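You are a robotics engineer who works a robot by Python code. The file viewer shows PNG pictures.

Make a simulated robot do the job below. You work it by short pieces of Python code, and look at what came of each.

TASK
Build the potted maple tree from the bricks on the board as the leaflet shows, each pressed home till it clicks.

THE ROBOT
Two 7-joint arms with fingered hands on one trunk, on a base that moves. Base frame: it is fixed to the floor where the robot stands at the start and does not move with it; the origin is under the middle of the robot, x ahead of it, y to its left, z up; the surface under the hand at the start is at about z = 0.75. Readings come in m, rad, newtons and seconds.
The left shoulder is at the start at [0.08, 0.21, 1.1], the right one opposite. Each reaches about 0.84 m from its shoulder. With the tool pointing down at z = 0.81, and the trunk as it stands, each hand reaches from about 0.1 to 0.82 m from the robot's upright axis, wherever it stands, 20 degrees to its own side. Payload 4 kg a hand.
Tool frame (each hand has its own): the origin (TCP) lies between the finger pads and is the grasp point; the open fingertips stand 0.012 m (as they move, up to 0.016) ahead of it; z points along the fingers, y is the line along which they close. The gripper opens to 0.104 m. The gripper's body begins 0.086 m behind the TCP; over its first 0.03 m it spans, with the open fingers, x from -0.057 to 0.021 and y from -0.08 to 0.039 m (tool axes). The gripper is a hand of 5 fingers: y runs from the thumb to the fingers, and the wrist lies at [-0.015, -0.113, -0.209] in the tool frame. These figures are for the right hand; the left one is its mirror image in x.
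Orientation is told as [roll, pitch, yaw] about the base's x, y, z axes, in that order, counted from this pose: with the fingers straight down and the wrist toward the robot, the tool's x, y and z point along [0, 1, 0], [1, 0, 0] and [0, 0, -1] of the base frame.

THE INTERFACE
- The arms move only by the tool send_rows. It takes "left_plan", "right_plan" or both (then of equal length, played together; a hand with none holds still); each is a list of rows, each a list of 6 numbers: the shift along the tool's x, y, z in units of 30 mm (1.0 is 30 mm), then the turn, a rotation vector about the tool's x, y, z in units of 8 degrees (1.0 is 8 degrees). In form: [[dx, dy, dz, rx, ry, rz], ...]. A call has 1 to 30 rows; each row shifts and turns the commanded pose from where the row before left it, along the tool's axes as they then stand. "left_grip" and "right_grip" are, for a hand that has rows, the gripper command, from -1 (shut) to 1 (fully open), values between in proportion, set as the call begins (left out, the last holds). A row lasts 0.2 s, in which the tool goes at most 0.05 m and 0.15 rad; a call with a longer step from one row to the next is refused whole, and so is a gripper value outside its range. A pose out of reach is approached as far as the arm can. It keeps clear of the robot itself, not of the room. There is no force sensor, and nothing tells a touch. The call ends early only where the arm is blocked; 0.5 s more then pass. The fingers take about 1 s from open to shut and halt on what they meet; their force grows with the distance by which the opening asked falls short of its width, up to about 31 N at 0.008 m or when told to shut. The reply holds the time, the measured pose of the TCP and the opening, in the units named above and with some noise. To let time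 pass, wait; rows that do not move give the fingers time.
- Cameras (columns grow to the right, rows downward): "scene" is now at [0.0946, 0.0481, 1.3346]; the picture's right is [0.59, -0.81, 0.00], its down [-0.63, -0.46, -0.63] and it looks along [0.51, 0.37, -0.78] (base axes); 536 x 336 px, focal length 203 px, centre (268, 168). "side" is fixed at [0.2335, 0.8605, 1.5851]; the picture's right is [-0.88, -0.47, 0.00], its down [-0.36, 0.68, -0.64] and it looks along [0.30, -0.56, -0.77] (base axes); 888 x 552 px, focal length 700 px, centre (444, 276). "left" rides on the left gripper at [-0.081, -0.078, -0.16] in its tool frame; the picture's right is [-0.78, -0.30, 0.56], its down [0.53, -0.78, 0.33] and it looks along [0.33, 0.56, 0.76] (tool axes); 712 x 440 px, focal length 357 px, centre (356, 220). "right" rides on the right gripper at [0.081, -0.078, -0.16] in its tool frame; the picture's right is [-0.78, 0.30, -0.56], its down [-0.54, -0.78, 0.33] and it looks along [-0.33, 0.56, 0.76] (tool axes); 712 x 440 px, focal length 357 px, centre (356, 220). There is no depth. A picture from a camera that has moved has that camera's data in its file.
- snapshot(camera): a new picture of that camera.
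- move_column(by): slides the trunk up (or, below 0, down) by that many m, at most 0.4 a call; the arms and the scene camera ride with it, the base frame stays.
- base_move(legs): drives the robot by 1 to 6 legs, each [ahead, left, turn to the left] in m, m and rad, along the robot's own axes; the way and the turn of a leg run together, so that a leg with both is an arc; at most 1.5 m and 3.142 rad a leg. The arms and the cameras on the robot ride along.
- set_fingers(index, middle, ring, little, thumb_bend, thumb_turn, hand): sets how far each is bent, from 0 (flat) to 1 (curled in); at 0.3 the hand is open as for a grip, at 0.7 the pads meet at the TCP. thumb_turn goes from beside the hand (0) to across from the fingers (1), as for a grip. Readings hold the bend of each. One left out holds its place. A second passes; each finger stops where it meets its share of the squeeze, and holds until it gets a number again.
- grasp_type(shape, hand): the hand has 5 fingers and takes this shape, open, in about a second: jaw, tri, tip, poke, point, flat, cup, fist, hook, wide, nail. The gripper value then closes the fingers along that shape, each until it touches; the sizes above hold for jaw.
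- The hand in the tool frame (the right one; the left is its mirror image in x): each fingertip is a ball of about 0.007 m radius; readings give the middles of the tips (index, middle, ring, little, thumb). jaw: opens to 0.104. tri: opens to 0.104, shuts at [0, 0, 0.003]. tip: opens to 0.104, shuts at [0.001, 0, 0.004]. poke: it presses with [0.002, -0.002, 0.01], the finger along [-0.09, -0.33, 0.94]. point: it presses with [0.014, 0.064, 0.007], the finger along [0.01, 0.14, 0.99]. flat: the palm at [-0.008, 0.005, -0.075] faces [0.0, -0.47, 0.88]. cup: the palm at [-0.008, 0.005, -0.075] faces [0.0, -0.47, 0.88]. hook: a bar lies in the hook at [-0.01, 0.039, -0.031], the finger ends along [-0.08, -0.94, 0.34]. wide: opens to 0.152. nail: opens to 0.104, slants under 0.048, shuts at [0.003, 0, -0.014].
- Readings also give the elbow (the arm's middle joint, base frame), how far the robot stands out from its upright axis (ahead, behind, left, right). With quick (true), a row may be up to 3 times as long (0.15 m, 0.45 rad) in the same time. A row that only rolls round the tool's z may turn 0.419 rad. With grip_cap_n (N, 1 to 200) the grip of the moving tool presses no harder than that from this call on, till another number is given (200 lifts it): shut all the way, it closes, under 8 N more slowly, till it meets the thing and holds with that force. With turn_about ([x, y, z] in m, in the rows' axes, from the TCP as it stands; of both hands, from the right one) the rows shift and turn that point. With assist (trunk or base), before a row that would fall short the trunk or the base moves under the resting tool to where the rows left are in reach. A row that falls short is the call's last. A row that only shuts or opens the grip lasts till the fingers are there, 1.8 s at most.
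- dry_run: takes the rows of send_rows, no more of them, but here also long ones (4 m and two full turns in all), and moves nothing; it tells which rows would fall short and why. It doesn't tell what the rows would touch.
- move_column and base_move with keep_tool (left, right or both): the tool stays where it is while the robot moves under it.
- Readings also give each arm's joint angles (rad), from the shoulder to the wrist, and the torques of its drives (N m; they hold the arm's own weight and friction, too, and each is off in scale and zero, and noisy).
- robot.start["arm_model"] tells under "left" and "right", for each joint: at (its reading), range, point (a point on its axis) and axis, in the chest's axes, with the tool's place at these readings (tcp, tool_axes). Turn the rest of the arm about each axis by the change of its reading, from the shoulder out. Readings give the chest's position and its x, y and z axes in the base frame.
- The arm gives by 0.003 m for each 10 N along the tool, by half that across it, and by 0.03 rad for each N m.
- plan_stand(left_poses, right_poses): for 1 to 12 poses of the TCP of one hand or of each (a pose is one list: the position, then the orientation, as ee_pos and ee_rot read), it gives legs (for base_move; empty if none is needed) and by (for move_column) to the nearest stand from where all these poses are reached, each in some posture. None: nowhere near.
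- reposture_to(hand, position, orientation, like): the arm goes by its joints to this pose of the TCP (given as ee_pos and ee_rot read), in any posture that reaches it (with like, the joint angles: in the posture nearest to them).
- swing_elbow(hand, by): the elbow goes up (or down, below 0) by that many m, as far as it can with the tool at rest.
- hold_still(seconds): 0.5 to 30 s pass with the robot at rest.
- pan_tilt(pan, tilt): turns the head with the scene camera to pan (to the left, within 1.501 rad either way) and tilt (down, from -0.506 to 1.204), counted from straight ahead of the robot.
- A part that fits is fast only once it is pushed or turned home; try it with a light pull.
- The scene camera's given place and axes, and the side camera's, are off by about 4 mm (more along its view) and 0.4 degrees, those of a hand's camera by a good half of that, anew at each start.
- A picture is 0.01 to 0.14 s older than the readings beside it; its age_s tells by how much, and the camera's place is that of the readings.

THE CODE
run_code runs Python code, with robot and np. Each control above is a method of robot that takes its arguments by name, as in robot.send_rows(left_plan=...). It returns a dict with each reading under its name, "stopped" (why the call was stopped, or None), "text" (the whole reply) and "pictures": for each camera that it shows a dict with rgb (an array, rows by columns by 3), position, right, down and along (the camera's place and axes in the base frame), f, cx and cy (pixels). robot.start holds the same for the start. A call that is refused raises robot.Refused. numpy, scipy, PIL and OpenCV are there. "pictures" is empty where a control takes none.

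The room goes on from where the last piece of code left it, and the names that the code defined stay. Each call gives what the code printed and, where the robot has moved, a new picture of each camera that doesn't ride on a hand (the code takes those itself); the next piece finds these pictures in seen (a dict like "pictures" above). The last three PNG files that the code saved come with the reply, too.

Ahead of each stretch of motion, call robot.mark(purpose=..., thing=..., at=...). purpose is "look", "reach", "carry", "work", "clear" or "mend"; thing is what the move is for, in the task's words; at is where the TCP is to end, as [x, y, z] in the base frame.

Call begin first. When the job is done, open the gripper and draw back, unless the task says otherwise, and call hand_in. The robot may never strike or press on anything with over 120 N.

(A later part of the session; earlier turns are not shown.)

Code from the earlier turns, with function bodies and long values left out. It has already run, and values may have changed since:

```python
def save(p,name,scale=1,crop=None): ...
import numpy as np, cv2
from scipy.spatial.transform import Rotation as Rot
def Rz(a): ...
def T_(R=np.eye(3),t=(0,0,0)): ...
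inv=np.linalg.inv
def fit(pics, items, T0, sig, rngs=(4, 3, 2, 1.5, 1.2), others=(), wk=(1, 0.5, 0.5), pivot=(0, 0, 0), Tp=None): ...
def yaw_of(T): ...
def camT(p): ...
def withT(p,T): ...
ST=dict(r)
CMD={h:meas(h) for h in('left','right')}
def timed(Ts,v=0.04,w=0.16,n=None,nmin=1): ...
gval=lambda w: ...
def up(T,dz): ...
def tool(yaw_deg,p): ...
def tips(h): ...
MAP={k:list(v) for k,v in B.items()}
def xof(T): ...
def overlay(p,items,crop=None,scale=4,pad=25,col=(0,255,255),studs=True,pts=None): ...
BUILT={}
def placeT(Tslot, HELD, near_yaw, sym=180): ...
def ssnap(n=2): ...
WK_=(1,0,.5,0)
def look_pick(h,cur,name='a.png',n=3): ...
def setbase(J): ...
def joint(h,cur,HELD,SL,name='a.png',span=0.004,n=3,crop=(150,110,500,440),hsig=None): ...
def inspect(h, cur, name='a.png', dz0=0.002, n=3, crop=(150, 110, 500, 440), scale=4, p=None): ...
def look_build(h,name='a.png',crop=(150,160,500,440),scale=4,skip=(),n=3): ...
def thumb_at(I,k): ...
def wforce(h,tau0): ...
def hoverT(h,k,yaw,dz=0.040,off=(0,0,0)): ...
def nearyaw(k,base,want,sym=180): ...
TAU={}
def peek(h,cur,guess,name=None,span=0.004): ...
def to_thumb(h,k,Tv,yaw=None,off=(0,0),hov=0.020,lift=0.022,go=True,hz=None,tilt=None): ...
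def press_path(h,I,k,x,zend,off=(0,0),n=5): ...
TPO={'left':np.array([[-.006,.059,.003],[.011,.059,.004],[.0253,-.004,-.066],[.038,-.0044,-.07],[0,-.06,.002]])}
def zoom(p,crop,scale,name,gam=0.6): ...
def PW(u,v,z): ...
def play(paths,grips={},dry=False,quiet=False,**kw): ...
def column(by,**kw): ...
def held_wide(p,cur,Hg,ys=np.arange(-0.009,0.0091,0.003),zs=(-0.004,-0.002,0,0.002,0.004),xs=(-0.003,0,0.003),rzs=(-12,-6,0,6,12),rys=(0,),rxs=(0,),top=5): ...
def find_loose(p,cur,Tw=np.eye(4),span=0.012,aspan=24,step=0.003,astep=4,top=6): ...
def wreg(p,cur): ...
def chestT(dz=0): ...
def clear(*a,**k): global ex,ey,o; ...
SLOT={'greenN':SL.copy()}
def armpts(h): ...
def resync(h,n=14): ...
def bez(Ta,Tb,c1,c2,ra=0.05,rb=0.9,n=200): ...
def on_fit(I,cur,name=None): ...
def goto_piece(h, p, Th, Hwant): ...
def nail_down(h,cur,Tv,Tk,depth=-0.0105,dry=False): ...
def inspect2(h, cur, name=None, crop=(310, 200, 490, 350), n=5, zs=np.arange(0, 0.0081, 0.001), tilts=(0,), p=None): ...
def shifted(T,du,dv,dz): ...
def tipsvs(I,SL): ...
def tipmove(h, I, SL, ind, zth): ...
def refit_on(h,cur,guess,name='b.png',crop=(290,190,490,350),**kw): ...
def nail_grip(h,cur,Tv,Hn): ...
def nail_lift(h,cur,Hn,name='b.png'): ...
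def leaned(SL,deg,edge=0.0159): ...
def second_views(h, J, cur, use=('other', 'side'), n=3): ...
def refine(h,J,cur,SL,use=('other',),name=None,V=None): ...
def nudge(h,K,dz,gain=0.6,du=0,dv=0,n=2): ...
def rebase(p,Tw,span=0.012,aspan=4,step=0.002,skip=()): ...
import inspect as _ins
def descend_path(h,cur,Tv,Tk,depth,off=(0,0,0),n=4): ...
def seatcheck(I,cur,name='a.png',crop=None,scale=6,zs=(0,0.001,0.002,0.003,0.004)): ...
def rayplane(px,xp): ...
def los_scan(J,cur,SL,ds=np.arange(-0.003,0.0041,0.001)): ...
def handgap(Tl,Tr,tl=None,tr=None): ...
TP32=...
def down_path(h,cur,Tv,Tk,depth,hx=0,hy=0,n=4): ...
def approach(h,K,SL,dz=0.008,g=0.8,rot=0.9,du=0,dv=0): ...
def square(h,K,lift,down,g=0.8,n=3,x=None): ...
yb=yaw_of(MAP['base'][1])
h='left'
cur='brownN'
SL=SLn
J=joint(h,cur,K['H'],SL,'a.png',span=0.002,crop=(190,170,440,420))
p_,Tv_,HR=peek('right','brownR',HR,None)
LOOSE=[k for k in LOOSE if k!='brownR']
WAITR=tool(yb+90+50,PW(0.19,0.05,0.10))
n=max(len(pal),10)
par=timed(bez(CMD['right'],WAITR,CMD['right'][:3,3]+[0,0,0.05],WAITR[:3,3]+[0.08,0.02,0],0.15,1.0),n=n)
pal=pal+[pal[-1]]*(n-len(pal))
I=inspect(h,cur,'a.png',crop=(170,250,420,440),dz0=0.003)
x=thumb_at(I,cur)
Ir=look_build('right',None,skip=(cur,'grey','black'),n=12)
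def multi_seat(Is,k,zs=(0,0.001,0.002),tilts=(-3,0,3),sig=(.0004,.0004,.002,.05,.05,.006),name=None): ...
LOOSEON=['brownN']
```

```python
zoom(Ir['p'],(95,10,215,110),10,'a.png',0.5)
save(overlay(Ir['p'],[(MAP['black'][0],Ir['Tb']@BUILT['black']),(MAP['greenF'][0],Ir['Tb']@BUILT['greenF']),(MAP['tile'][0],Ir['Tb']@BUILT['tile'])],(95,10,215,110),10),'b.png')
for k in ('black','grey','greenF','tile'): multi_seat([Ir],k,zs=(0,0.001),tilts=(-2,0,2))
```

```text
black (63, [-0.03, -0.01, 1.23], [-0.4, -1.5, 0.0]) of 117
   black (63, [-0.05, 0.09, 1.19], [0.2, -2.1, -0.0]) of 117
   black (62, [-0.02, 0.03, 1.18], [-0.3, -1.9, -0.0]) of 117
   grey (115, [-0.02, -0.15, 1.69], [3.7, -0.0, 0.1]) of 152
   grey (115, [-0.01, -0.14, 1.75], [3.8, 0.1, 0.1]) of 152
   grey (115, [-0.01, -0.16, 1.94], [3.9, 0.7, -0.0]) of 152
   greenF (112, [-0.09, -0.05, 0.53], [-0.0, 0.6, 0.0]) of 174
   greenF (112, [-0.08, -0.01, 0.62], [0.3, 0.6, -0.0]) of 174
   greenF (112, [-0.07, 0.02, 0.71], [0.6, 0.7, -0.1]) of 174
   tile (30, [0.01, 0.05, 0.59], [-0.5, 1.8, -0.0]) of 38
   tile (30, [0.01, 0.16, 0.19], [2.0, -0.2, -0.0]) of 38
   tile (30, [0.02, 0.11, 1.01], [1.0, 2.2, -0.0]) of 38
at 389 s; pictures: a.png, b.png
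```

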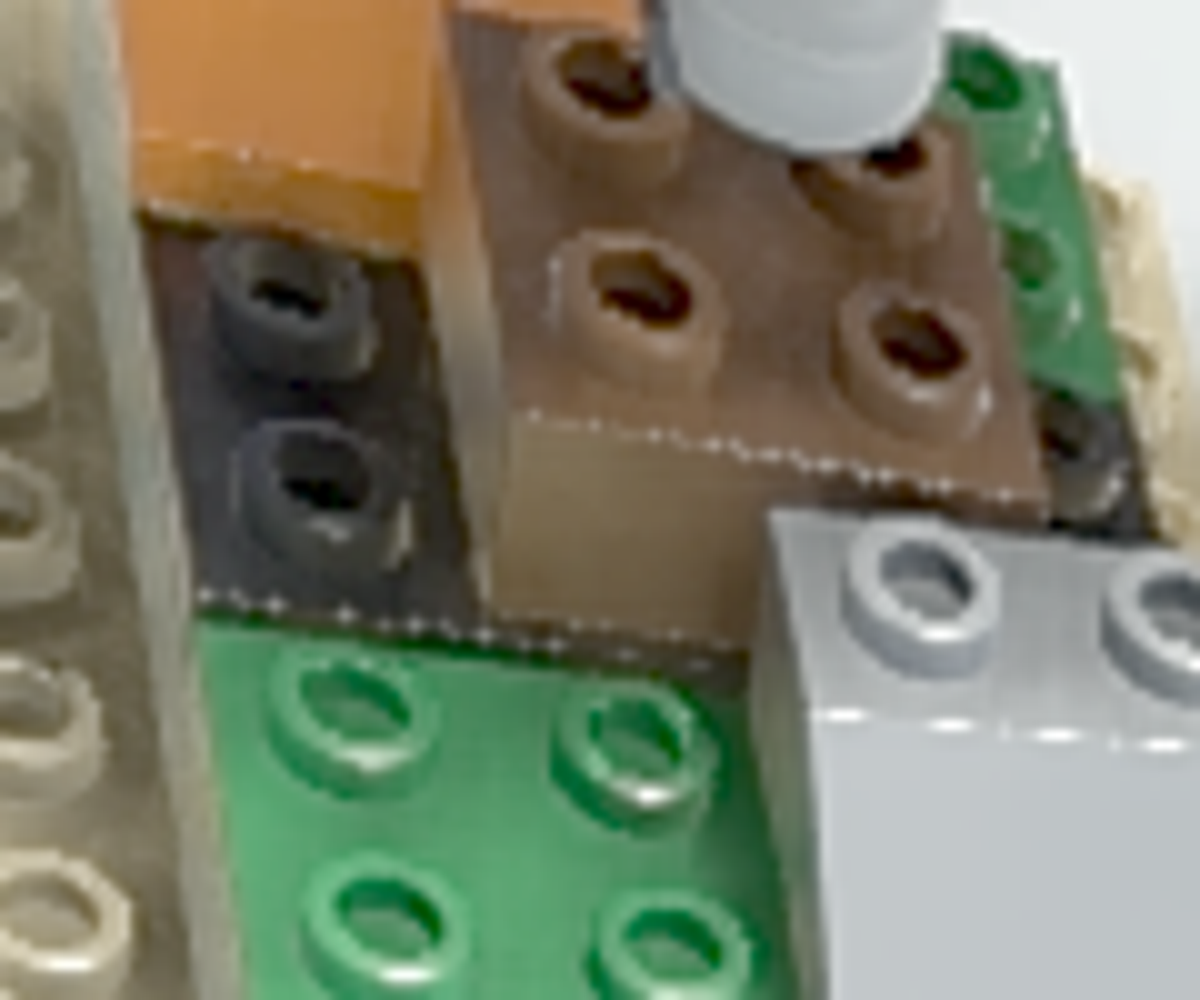

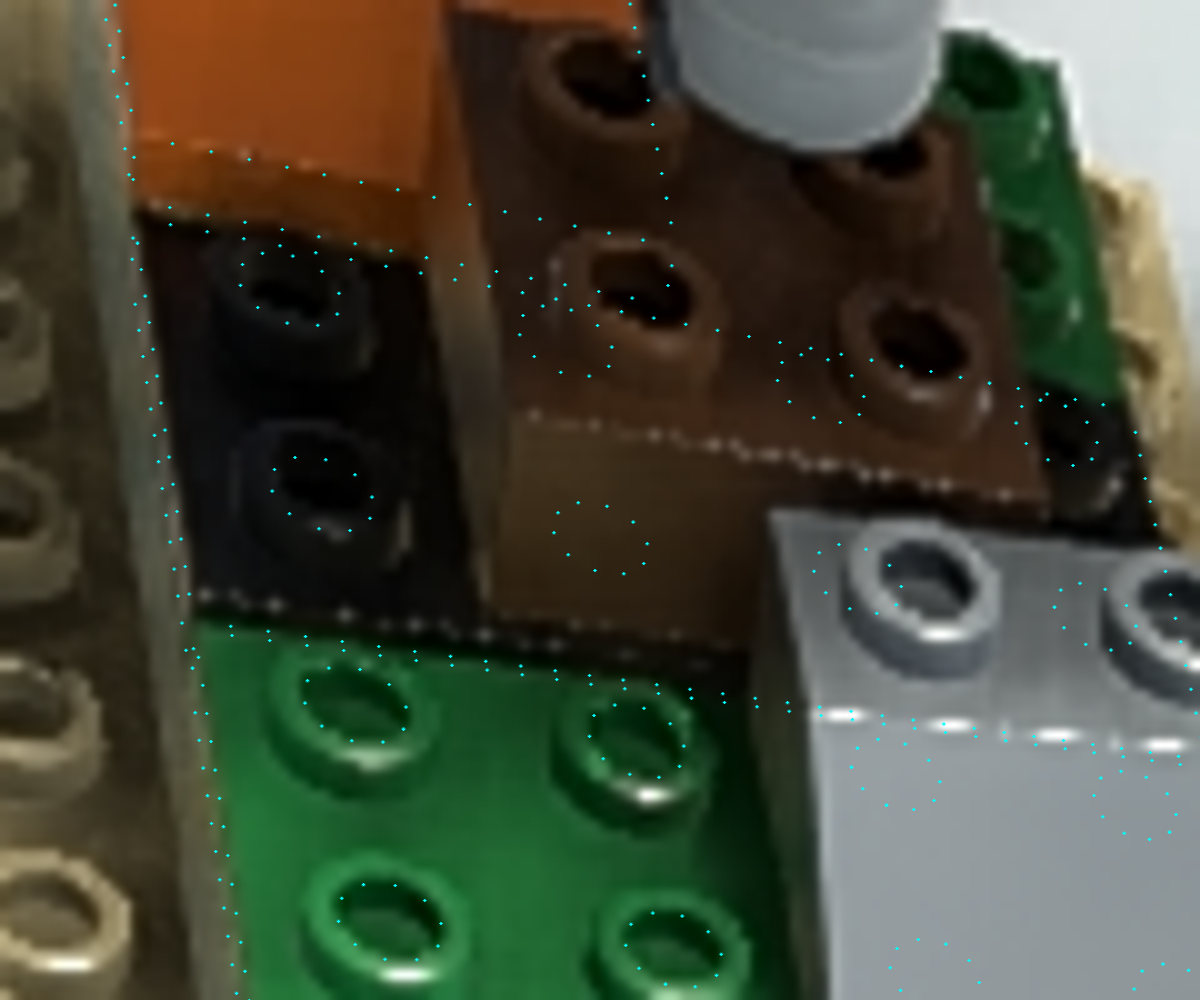

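```python
setbase(Ir);tau=ST[h+'_joint torques']
pa=press_path(h,I,cur,x,0.005,off=(-0.0005,0.0018))
robot.mark(purpose='work',thing='brown 2x2 brick and black plate under it',at=pa[-1][:3,3].tolist())
r=play({h:pa});print('F',np.round(wforce(h,tau),1),np.round(tips(h)[4]*1000,1))
I2=inspect(h,cur,'b.png',crop=(170,250,420,440),dz0=0.001);x2=thumb_at(I2,cur)
LOOSEON=[]
Ir=look_build('right',None,skip=(cur,'grey','black'),n=5);zoom(Ir['p'],(95,10,245,150),8,'a.png',0.5)
for k in ('black',cur): multi_seat([Ir],k,zs=(0,0.001),tilts=(-2,0,2))
```

```text
left 5 rows t 390.5 pos [0.4894 0.2495 0.836 ] meas-cmd mm [-1.7 -4.  18.2] mrad [-24.  49.   2.] w 0.0966 elbow [0.3283, 0.5083, 0.9476]
F [ 1.4 -1.4 38.9] [  2.  -57.6   2.2]
  world [-1.1 -1.2 -0.3 -1.   0.9 -0.2] 791 build [-0.1  0.2  0.  -0.3 -1.2 -1.2] 278 571 | brick 56 108 sd [ 0.62 10.54 13.  ]
held vs seat (u,v,z mm; deg): [-0.   -0.01 -0.12] [ 0.15  0.09 -0.01]
  tcp vs seat [ 0.3 54.7 41.8] vis-cmd [-2.2 -2.3 18.7]
  thumb vs seat [-1.6 -0.8 26. ]
  world [-0.8  0.1 -2.7  0.5  0.1 -0.9] 1091 build [-0.1 -0.   0.1 -0.2 -0.5 -0.5] 656 990
   black (55, [-0.04, 0.13, 0.22], [0.7, 0.6, 0.0]) of 110
   black (52, [-0.04, 0.06, 0.53], [0.4, 1.8, -0.0]) of 110
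   black (50, [-0.05, 0.04, 0.35], [0.2, 2.0, -0.0]) of 110
   brownN (93, [0.0, -0.18, 1.28], [-0.1, 1.5, 0.1]) of 173
   brownN (92, [0.02, -0.15, 1.36], [0.2, 1.7, 0.0]) of 173
   brownN (91, [0.04, -0.09, 1.2], [0.4, 1.6, 0.0]) of 173
at 398 s; pictures: scene, side, b.png, a.png
```

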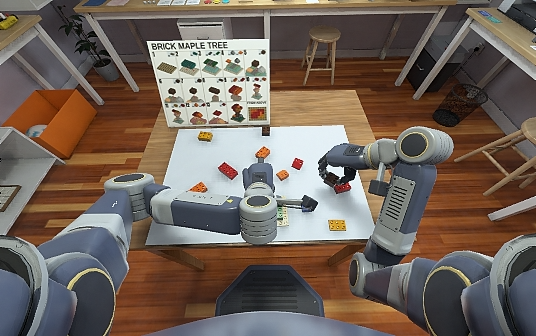

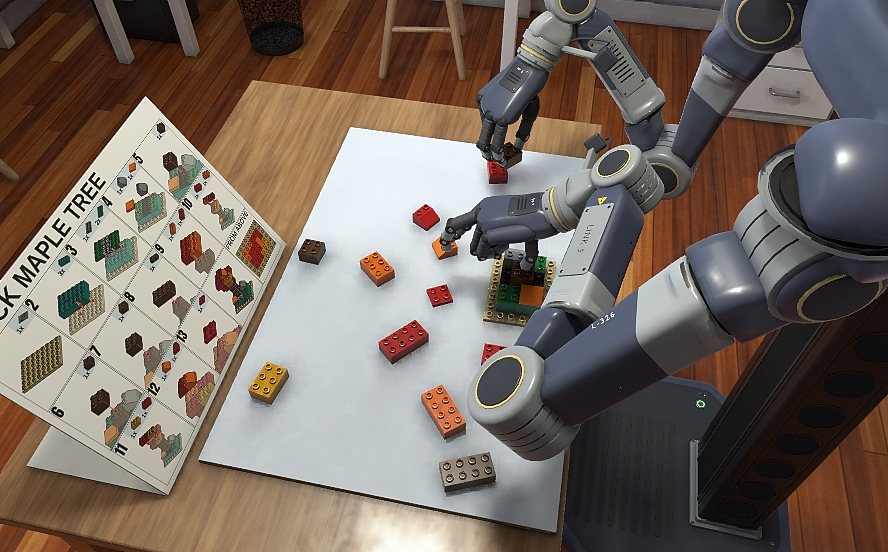

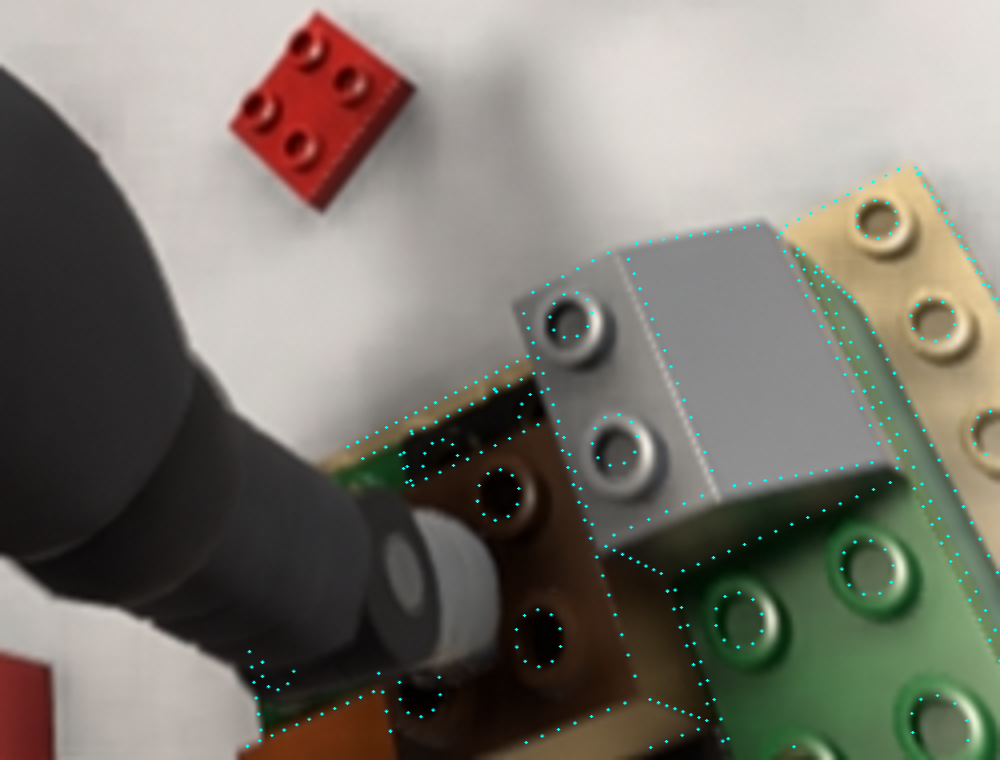

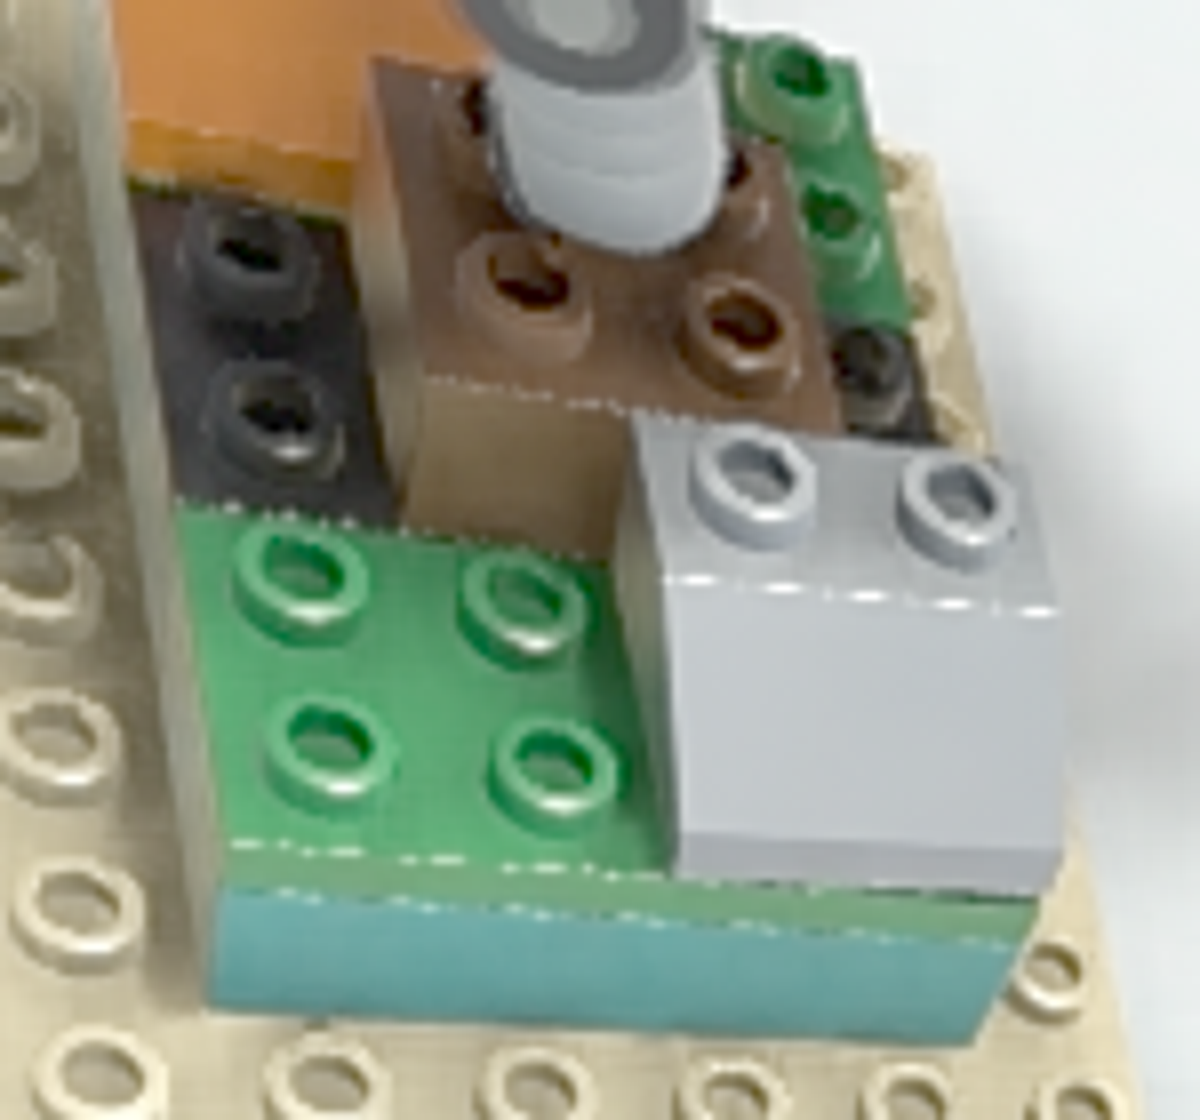

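```python
T0=CMD[h];du,dv=0.030,0.0177
pa=[shifted(T0,0,0,0.012),shifted(T0,0,0,0.024),shifted(T0,du*0.1,dv*0.1,0.034),shifted(T0,du*0.5,dv*0.5,0.038),shifted(T0,du*0.9,dv*0.9,0.037),shifted(T0,du,dv,0.033)]
print(clear(h,pa[2:],tp=TPO[h]),handgap(pa,[CMD['right']]*6,tl=TPO['left']))
robot.mark(purpose='mend',thing='grey slope (far side not home)',at=shifted(T0,du,dv,0.003)[:3,3].tolist())
r=play({h:pa})
I=look_build(h,None,skip=('grey',));x=thumb_at(I,'grey');print('pic tool - cmd',np.round((I['p']['tool'][:3,3]-CMD[h][:3,3])*1000,1))
Ir=look_build('right',None,skip=('grey',),n=3);zoom(Ir['p'],(95,10,245,150),6,'a.png',0.5)
```

```text
[(6.1, 'grey', 3.0), (7.1, 'brownN', 0.0), (25.4, 'greenF', 3.0), (26.4, 'black', 0.0)] (34, 5, [-85.0, -85.0, -168.0, 32.0], [85.0, -85.0, -168.0, 32.0])
left 6 rows t 400.0 pos [0.5182 0.2301 0.8524] meas-cmd mm [ 1.  -0.4  1.6] mrad [ 5.  2. -1.] w 0.0981 elbow [0.3543, 0.4846, 0.9551]
  world [-0.8 -0.4  0.1  1.1  0.1  0.1] 731 build [ 0.1 -0.1  0.1 -0.2 -0.  -0.5] 161 220
  thumb vs seat [-3.   4.2 37.3]
pic tool - cmd [-0.2 -0.7  0.8]
  world [-0.4 -0.6 -0.4 -0.5 -0.2 -2.2] 1093 build [ 0.2 -0.1  0.3  0.1 -0.8 -0.3] 811 1290
at 406 s; pictures: scene, side, a.png
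```

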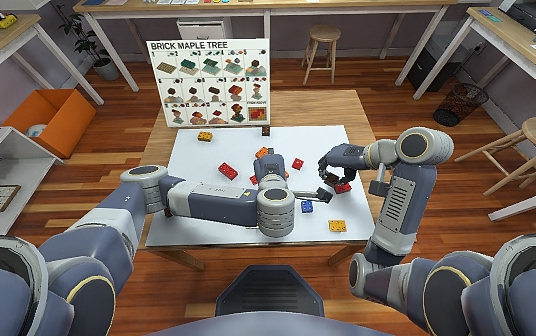

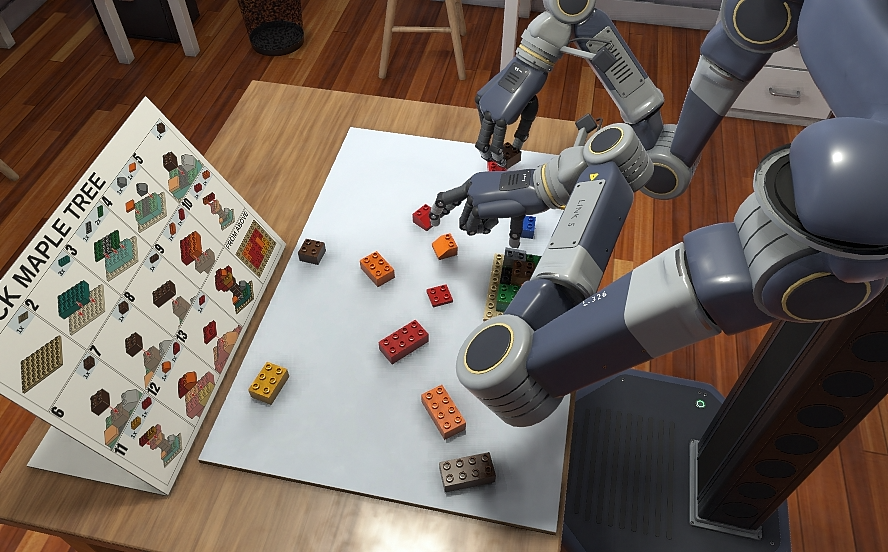

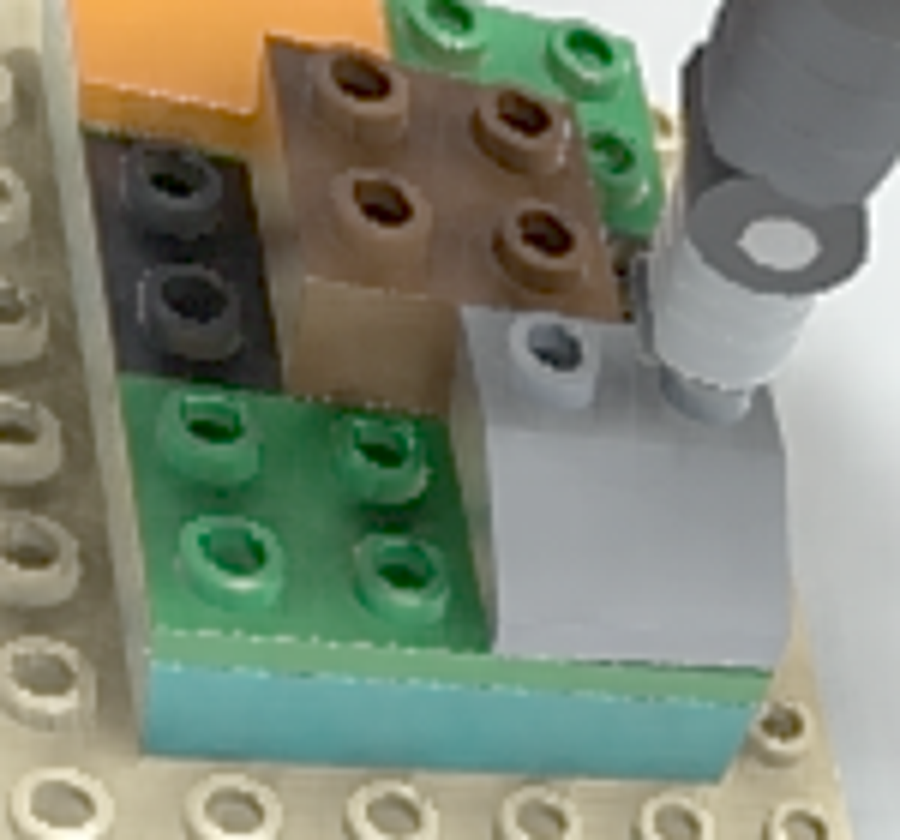

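```python
tau=ST[h+'_joint torques']
pa=press_path(h,I,'grey',x,0.007,off=(-0.0025,0.0033))
robot.mark(purpose='work',thing='grey slope',at=pa[-1][:3,3].tolist())
r=play({h:pa});print('F',np.round(wforce(h,tau),1),np.round(tips(h)[4]*1000,1))
I2=look_build(h,None,skip=('grey',),n=2);x2=thumb_at(I2,'grey')
Ir=look_build('right',None,skip=('grey',),n=4);zoom(Ir['p'],(95,10,265,160),7,'a.png',0.5)
multi_seat([Ir],'grey',zs=(0,0.001),tilts=(-2,0,2));
```

```text
left 5 rows t 407.7 pos [0.5172 0.2282 0.834 ] meas-cmd mm [ 0.7 -1.5 13.5] mrad [-22.  29.   4.] w 0.0971 elbow [0.3446, 0.4881, 0.95]
F [ 2.5 -0.1 27. ] [  0.7 -59.3   0.7]
  world [-0.5 -0.9 -1.2  1.   1.1  1.7] 589 build [-0.1 -0.3  0.2 -0.1 -0.1 -1.4] 159 268
  thumb vs seat [-0.7  0.3 23.8]
  world [ 0.1 -0.2 -1.   0.2 -1.4 -0.2] 1034 build [ 0.1 -0.1  0.2  0.2 -0.2  0. ] 784 1277
   grey (99, [0.16, -0.08, -0.02], [-0.6, -1.6, 0.0]) of 152
   grey (98, [0.12, 0.05, -0.04], [-0.0, -1.5, 0.0]) of 152
   grey (98, [0.16, -0.03, 0.05], [-0.3, -1.5, 0.0]) of 152
at 413 s; pictures: scene, side, a.png
```

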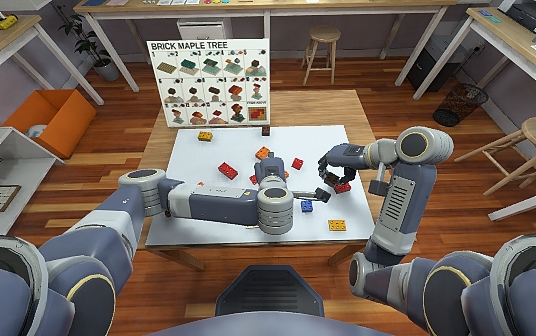

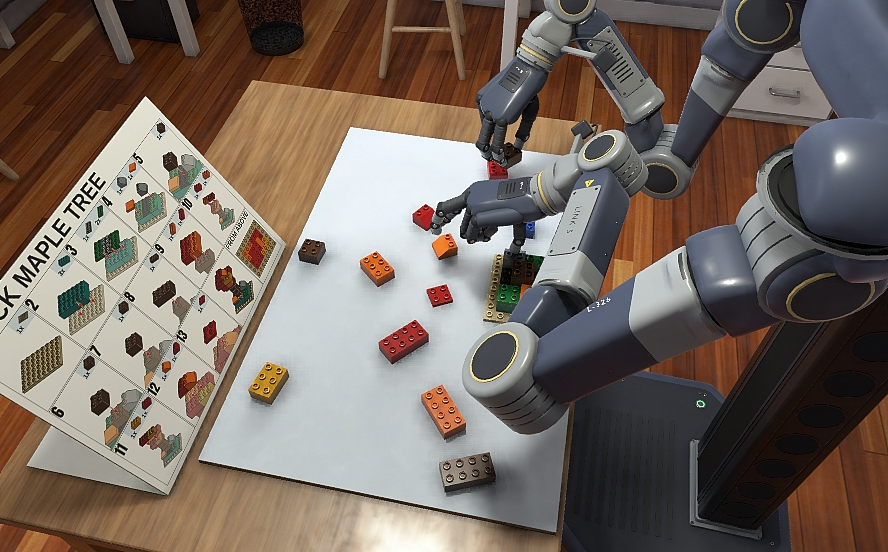

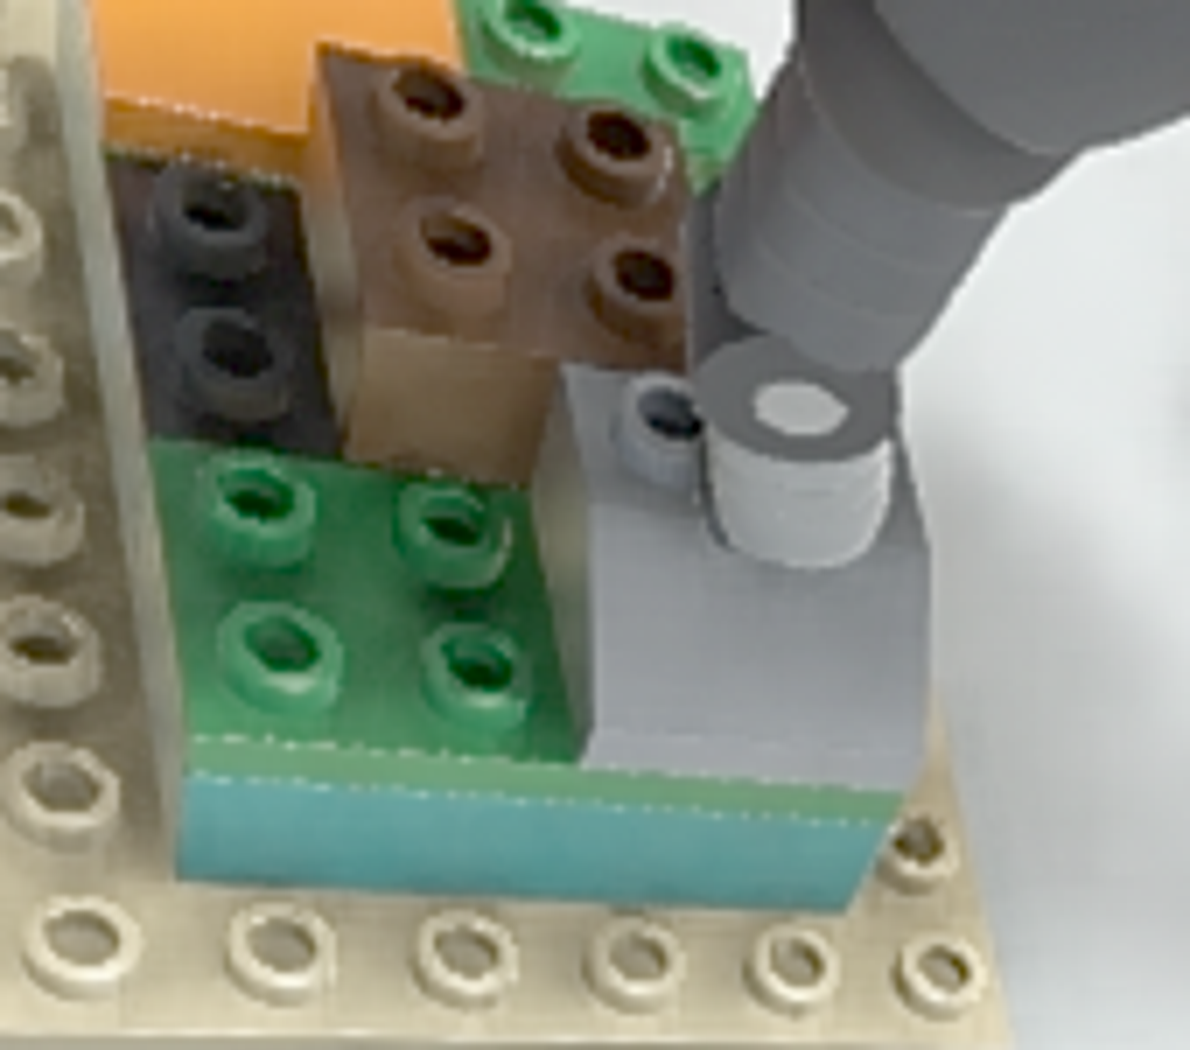

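```python
setbase(Ir);yb=yaw_of(MAP['base'][1])
T0=CMD['left'];T1=up(T0,0.042);lift=[up(T0,0.013),up(T0,0.027),T1]
y=nearyaw('brown24',90,-50,180);Gl=hoverT('left','brown24',y,0.046);print(y)
pal=timed(bez(T1,Gl,T1[:3,3]+[0,0.03,0.04],Gl[:3,3]+[0,0,0.07],0.1,0.9))
cur='brownR';h='right'
Tt,a=placeT(MAP['base'][1]@SLOT[cur],HR,18,90);SLOT[cur]=SLOT[cur]@T_(Rz(np.radians(a)));SL=SLOT[cur]
Gr=MAP['base'][1]@T_(t=(0,0,0.020))@SL@inv(HR);Gr[:3,3]-=np.array((-0.0005,0,0.0005))
pr_=timed(bez(CMD['right'],Gr,CMD['right'][:3,3]+[0,0.04,0.01],Gr[:3,3]+[0,-0.01,0.025],0.1,0.9),v=0.03);print(len(pal),len(pr_))
n=max(len(pal),len(pr_)+4);par=[CMD['right']]*(n-len(pr_))+pr_;pal=pal+[pal[-1]]*(n-len(pal))
print(clear('left',pal,tp=TP32['left']),clear('right',par,held=(MAP[cur][0],HR),tp=tips('right')),handgap(pal,par))
play({'left':lift+pal+[up(Gl,-0.034)],'right':[CMD['right']]*3+par+[up(Gr,-0.02)]},dry=True)
```

```text
-49.44875372826556
16 12
[(17.2, 'or24', 15.0), (21.2, 'brown24', 15.0), (31.1, 'grey', 0.0), (36.9, 'brownN', 0.0)] [(15.2, 'brownN', 15.0), (15.2, 'grey', 15.0), (33.1, 'tile', 15.0), (34.5, 'black', 15.0)] (36, 0, [-85.0, -85.0, -168.0, 32.0], [85.0, -85.0, -168.0, 32.0])
20 rows every row is in reach
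left fingertips at the last pose, as now bent (base frame): [[0.408, 0.482, 0.773], [0.422, 0.492, 0.772], [0.391, 0.552, 0.831], [0.399, 0.56, 0.838], [0.339, 0.575, 0.775]]
right fingertips at the last pose, as now bent (base frame): [[0.454, 0.248, 0.821], [0.46, 0.231, 0.822], [0.443, 0.208, 0.89], [0.445, 0.196, 0.895], [0.419, 0.226, 0.822]]
at 416 s; pictures: scene, side
```

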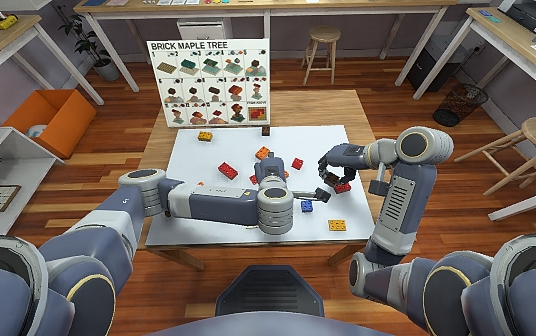

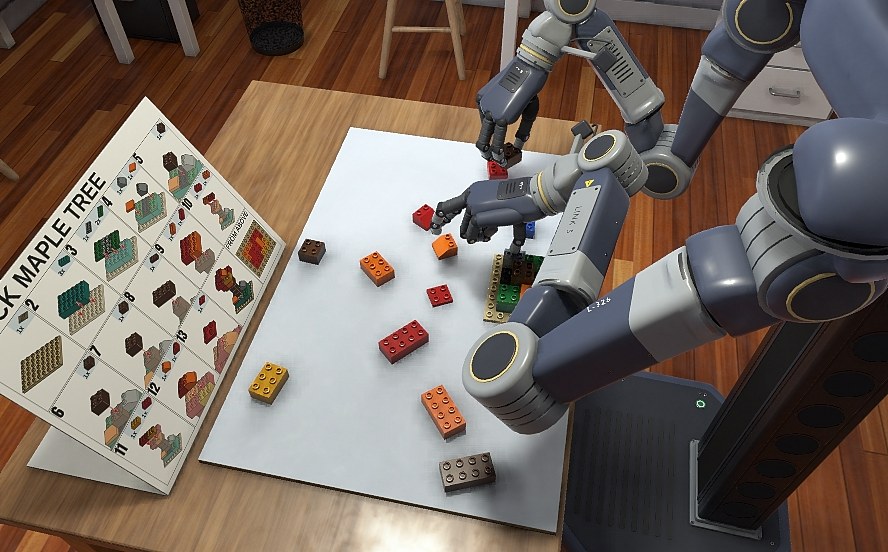

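```python
robot.mark(purpose='clear',thing='grey slope',at=T1[:3,3].tolist())
r=play({'left':lift})
robot.mark(purpose='carry',thing='second brown 2x2 brick (left hand reaches for brown 2x4)',at=Gr[:3,3].tolist())
r=play({'left':pal,'right':par},{'left':gval(0.048)})
J=joint(h,cur,HR,SL,'a.png',crop=(200,170,440,420));K=refine(h,J,cur,SL,use=('side',),name='b.png')
pg,Tvg,Tkg,ig=look_pick('left','brown24','c.png')
```

```text
left 3 rows t 418.1 pos [0.5163 0.2295 0.8635] meas-cmd mm [-0.2 -0.2  1. ] mrad [5. 1. 1.] w 0.0977 elbow [0.3593, 0.4808, 0.9609]
left 16 rows t 423.2 pos [0.3782 0.5291 0.8109] meas-cmd mm [ 1.1 -1.5  3.1] mrad [ 3. -2.  0.] w 0.0482 elbow [0.037, 0.6468, 1.1315]
right 16 rows t 423.2 pos [0.4394 0.2345 0.8461] meas-cmd mm [1.9 1.4 0.2] mrad [-6.  5.  2.] w 0.0237 elbow [0.2932, -0.023, 0.8414]
  world [-0.01 -0.28 -0.48  1.19 -0.61 -1.52] 1026 1420 0.26 sd [0.09 0.13 0.19 0.95 0.77 0.46]
  build [-0.58  0.59 -0.14  0.14 -0.78  2.15] 739 1182 0.31 sd [0.07 0.08 0.22 1.94 1.95 1.18]
  held [-0.02  0.53  1.2  14.25 14.08 -7.9 ] 109 151 0.25 sd [ 0.45  0.35  0.81  9.83 16.04  8.87]
  in tool [ 1.9 -0.2 13.3] [ 0.82  0.81 -0.45]
held vs seat (u,v,z mm; deg): [-0.83  1.32 18.99] [-1.2   0.68 -0.5 ]
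Traceback (most recent call last):
  File "code203", line 5, in <module>
    J=joint(h,cur,HR,SL,'a.png',crop=(200,170,440,420));K=refine(h,J,cur,SL,use=('side',),name='b.png')
                                                          ~~~~~~^^^^^^^^^^^^^^^^^^^^^^^^^^^^^^^^^^^^^^^
  File "code140", line 2, in refine
    V=V or second_views(h,J,cur,use);sh=MAP[cur][0];items=[(s_,J['Tb']@t) for s_,t in build_items()]
           ~~~~~~~~~~~~^^^^^^^^^^^^^
  File "code139", line 12, in second_views
    T2,i2=fit([q],items,np.eye(4),(.0006,.0006,.0003,.0005,.0005,.002),(1.5,1.2),others=oth,wk=WK_,pivot=pv)
          ~~~^^^^^^^^^^^^^^^^^^^^^^^^^^^^^^^^^^^^^^^^^^^^^^^^^^^^^^^^^^^^^^^^^^^^^^^^^^^^^^^^^^^^^^^^^^^^^^^
ValueError: need at least one array to concatenate
at 423 s; pictures: scene, side, a.png
```

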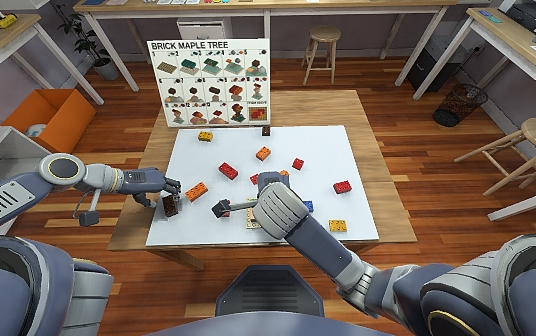

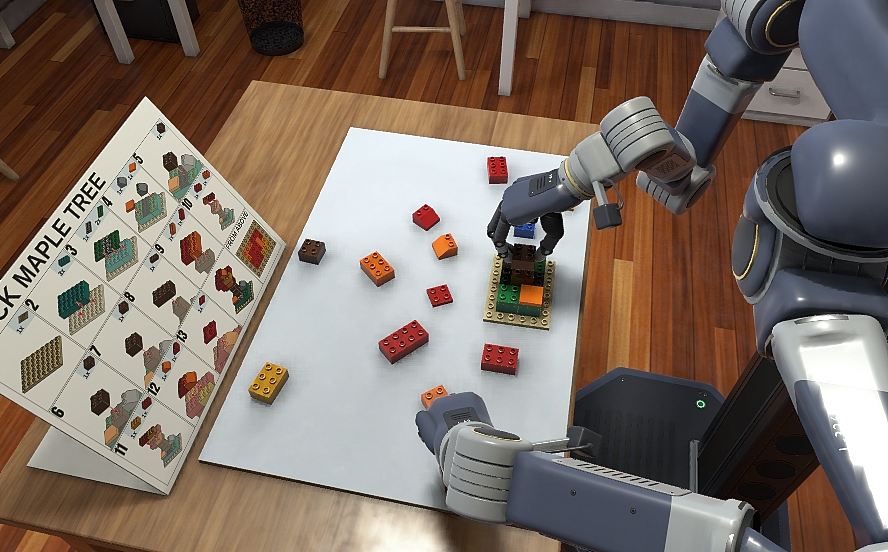

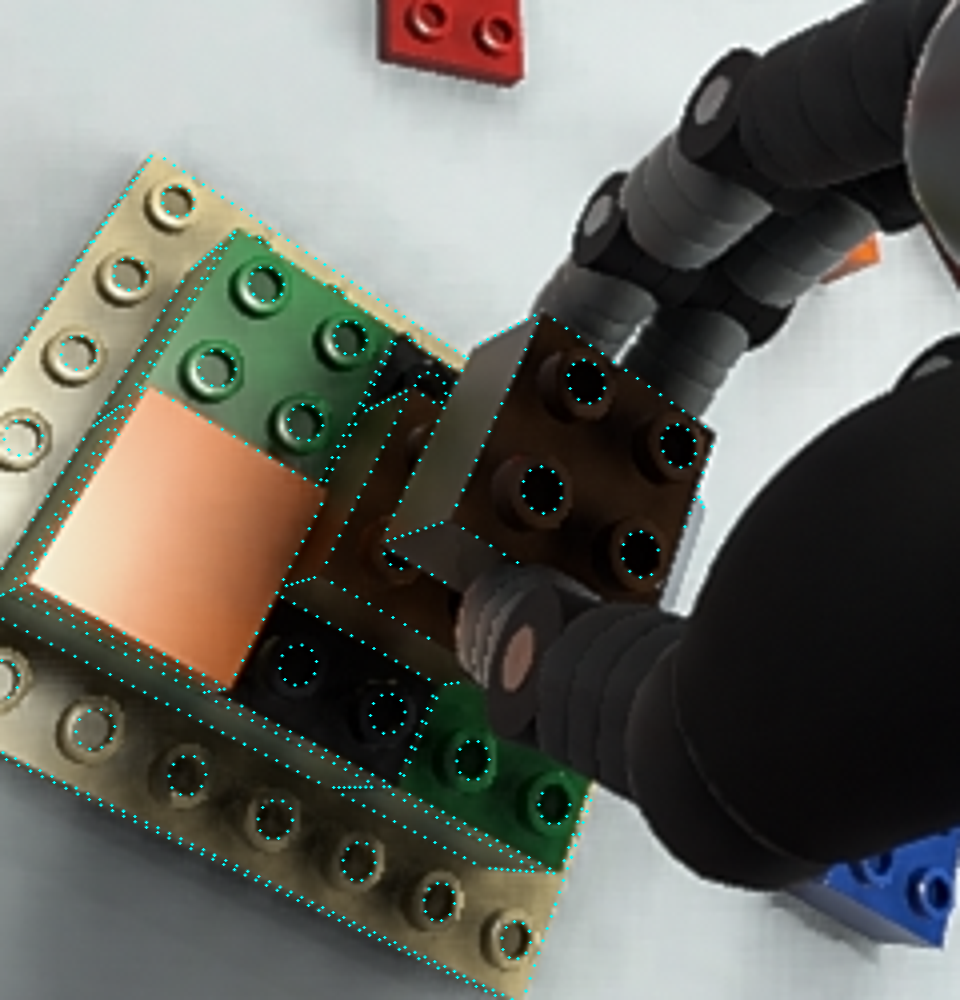

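```python
pg,Tvg,Tkg,ig=look_pick('left','brown24','c.png');save(pg['rgb'],'l.png')
s=ssnap(3);zoom(s,(470,200,590,340),7,'b.png',0.7)
```

```text
world [ 0.06  0.45 -0.7   0.97 -1.03  0.74] 1007 1529 0.31
brick [ 0.07 -0.13 -0.01 -0.05 -0.26  0.33] 182 274 0.21 sd [0.12 0.13 0.19 1.98 1.95 4.5 ]
vis-cmd [ 0.3 -0.5  3.2] [2.  0.9 0.9] brick in tool [-0.6 -0.4 48.3]
at 423 s; pictures: c.png, l.png, b.png
```

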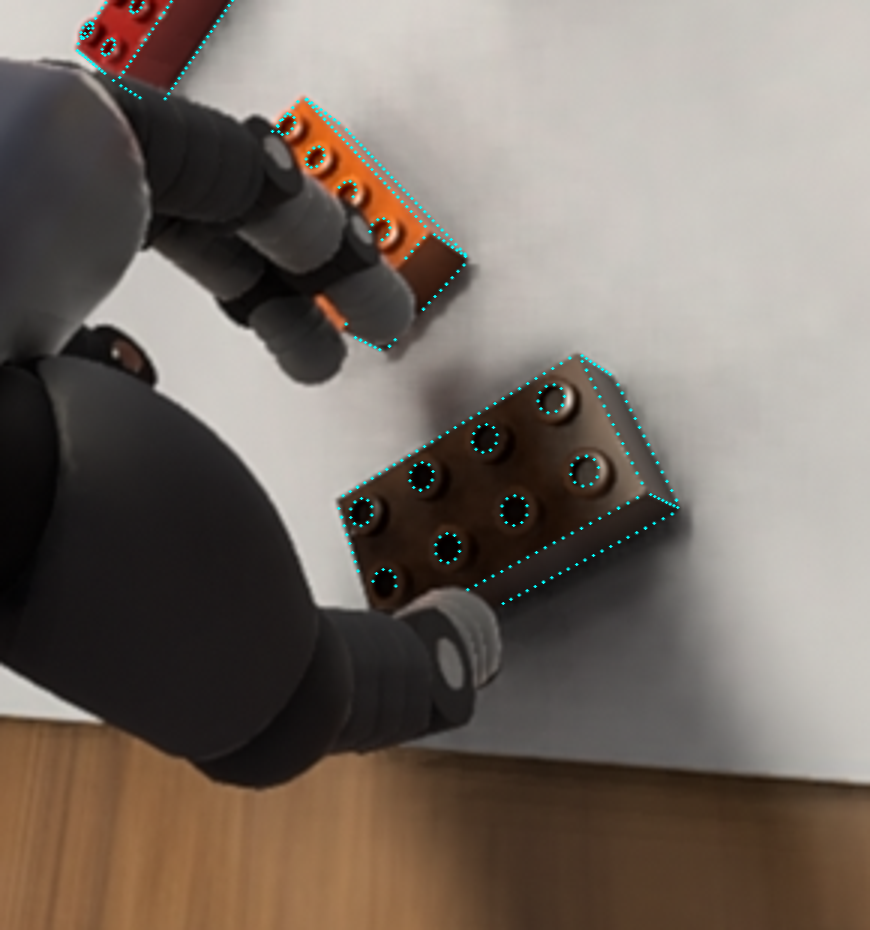

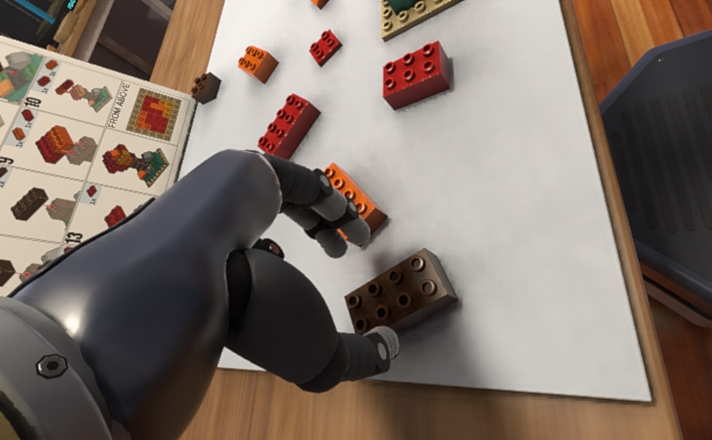

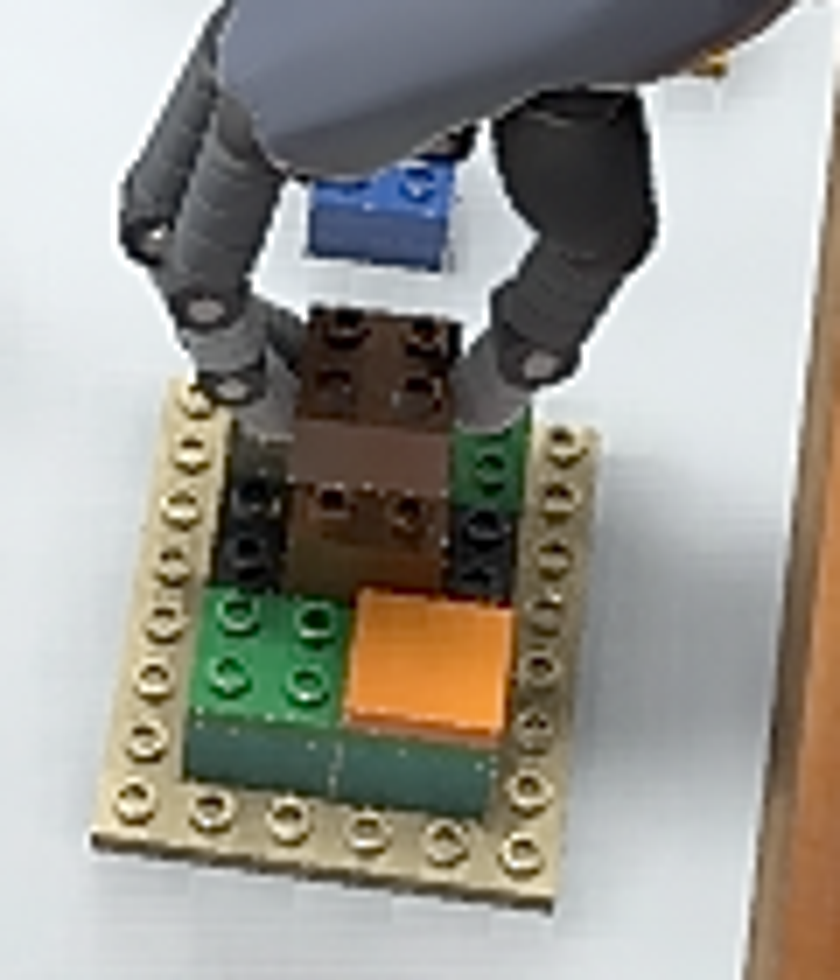

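```python
pal,H24=down_path('left','brown24',Tvg,Tkg,0.0135,hx=-0.001,hy=0.0);print(clear('left',pal,tp=tips('left'),skip=('brown24',)))
par=approach(h,J,SL,dz=0.008,g=0.7,rot=0.7);par=par+[par[-1]]
r=play({'left':pal,'right':par});TAU['left']=ST['left_joint torques'];TAU['right']=ST['right_joint torques']
J=joint(h,cur,J['H'],SL,None,span=0.002)
p_,Tv_,H24=peek('left','brown24',H24,'a.png')
```

```text
[(4.7, 'or24', 3.0), (105.0, 'red23N', 3.0), (138.3, 'red24', 3.0), (187.8, 'base', 3.0)]
left 4 rows t 424.5 pos [0.377  0.5313 0.7758] meas-cmd mm [-0.1  0.   2.8] mrad [ 5. -2.  1.] w 0.0482 elbow [0.0396, 0.6484, 1.1115]
right 4 rows t 424.5 pos [0.4365 0.2341 0.8339] meas-cmd mm [-0.1  1.8 -1. ] mrad [-2.  0.  2.] w 0.0242 elbow [0.2799, -0.0337, 0.8365]
  world [ 0.44  0.84  0.06  0.2  -1.23  0.05] 960 1350 0.26 sd [0.09 0.13 0.19 0.93 0.76 0.48]
  build [-0.64  0.47  0.02 -0.65 -0.75  2.22] 747 1130 0.31 sd [0.07 0.08 0.2  1.91 1.9  1.15]
  held [ -0.29   0.06   0.5  -12.66   4.54 -14.41] 111 160 0.24 sd [ 0.41  0.34  0.71 10.34 15.66  9.57]
  in tool [ 1.8 -0.5 12.8] [-0.73  0.26 -0.83]
held vs seat (u,v,z mm; deg): [ 0.97 -0.57  7.32] [-0.24 -0.54 -0.96]
 in tool [-1.1  1.8 13. ] over board -0.3 tilt [ 0.3 -0. ] 157 247 tcp over board 12.7
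at 424 s; pictures: scene, side, a.png
```

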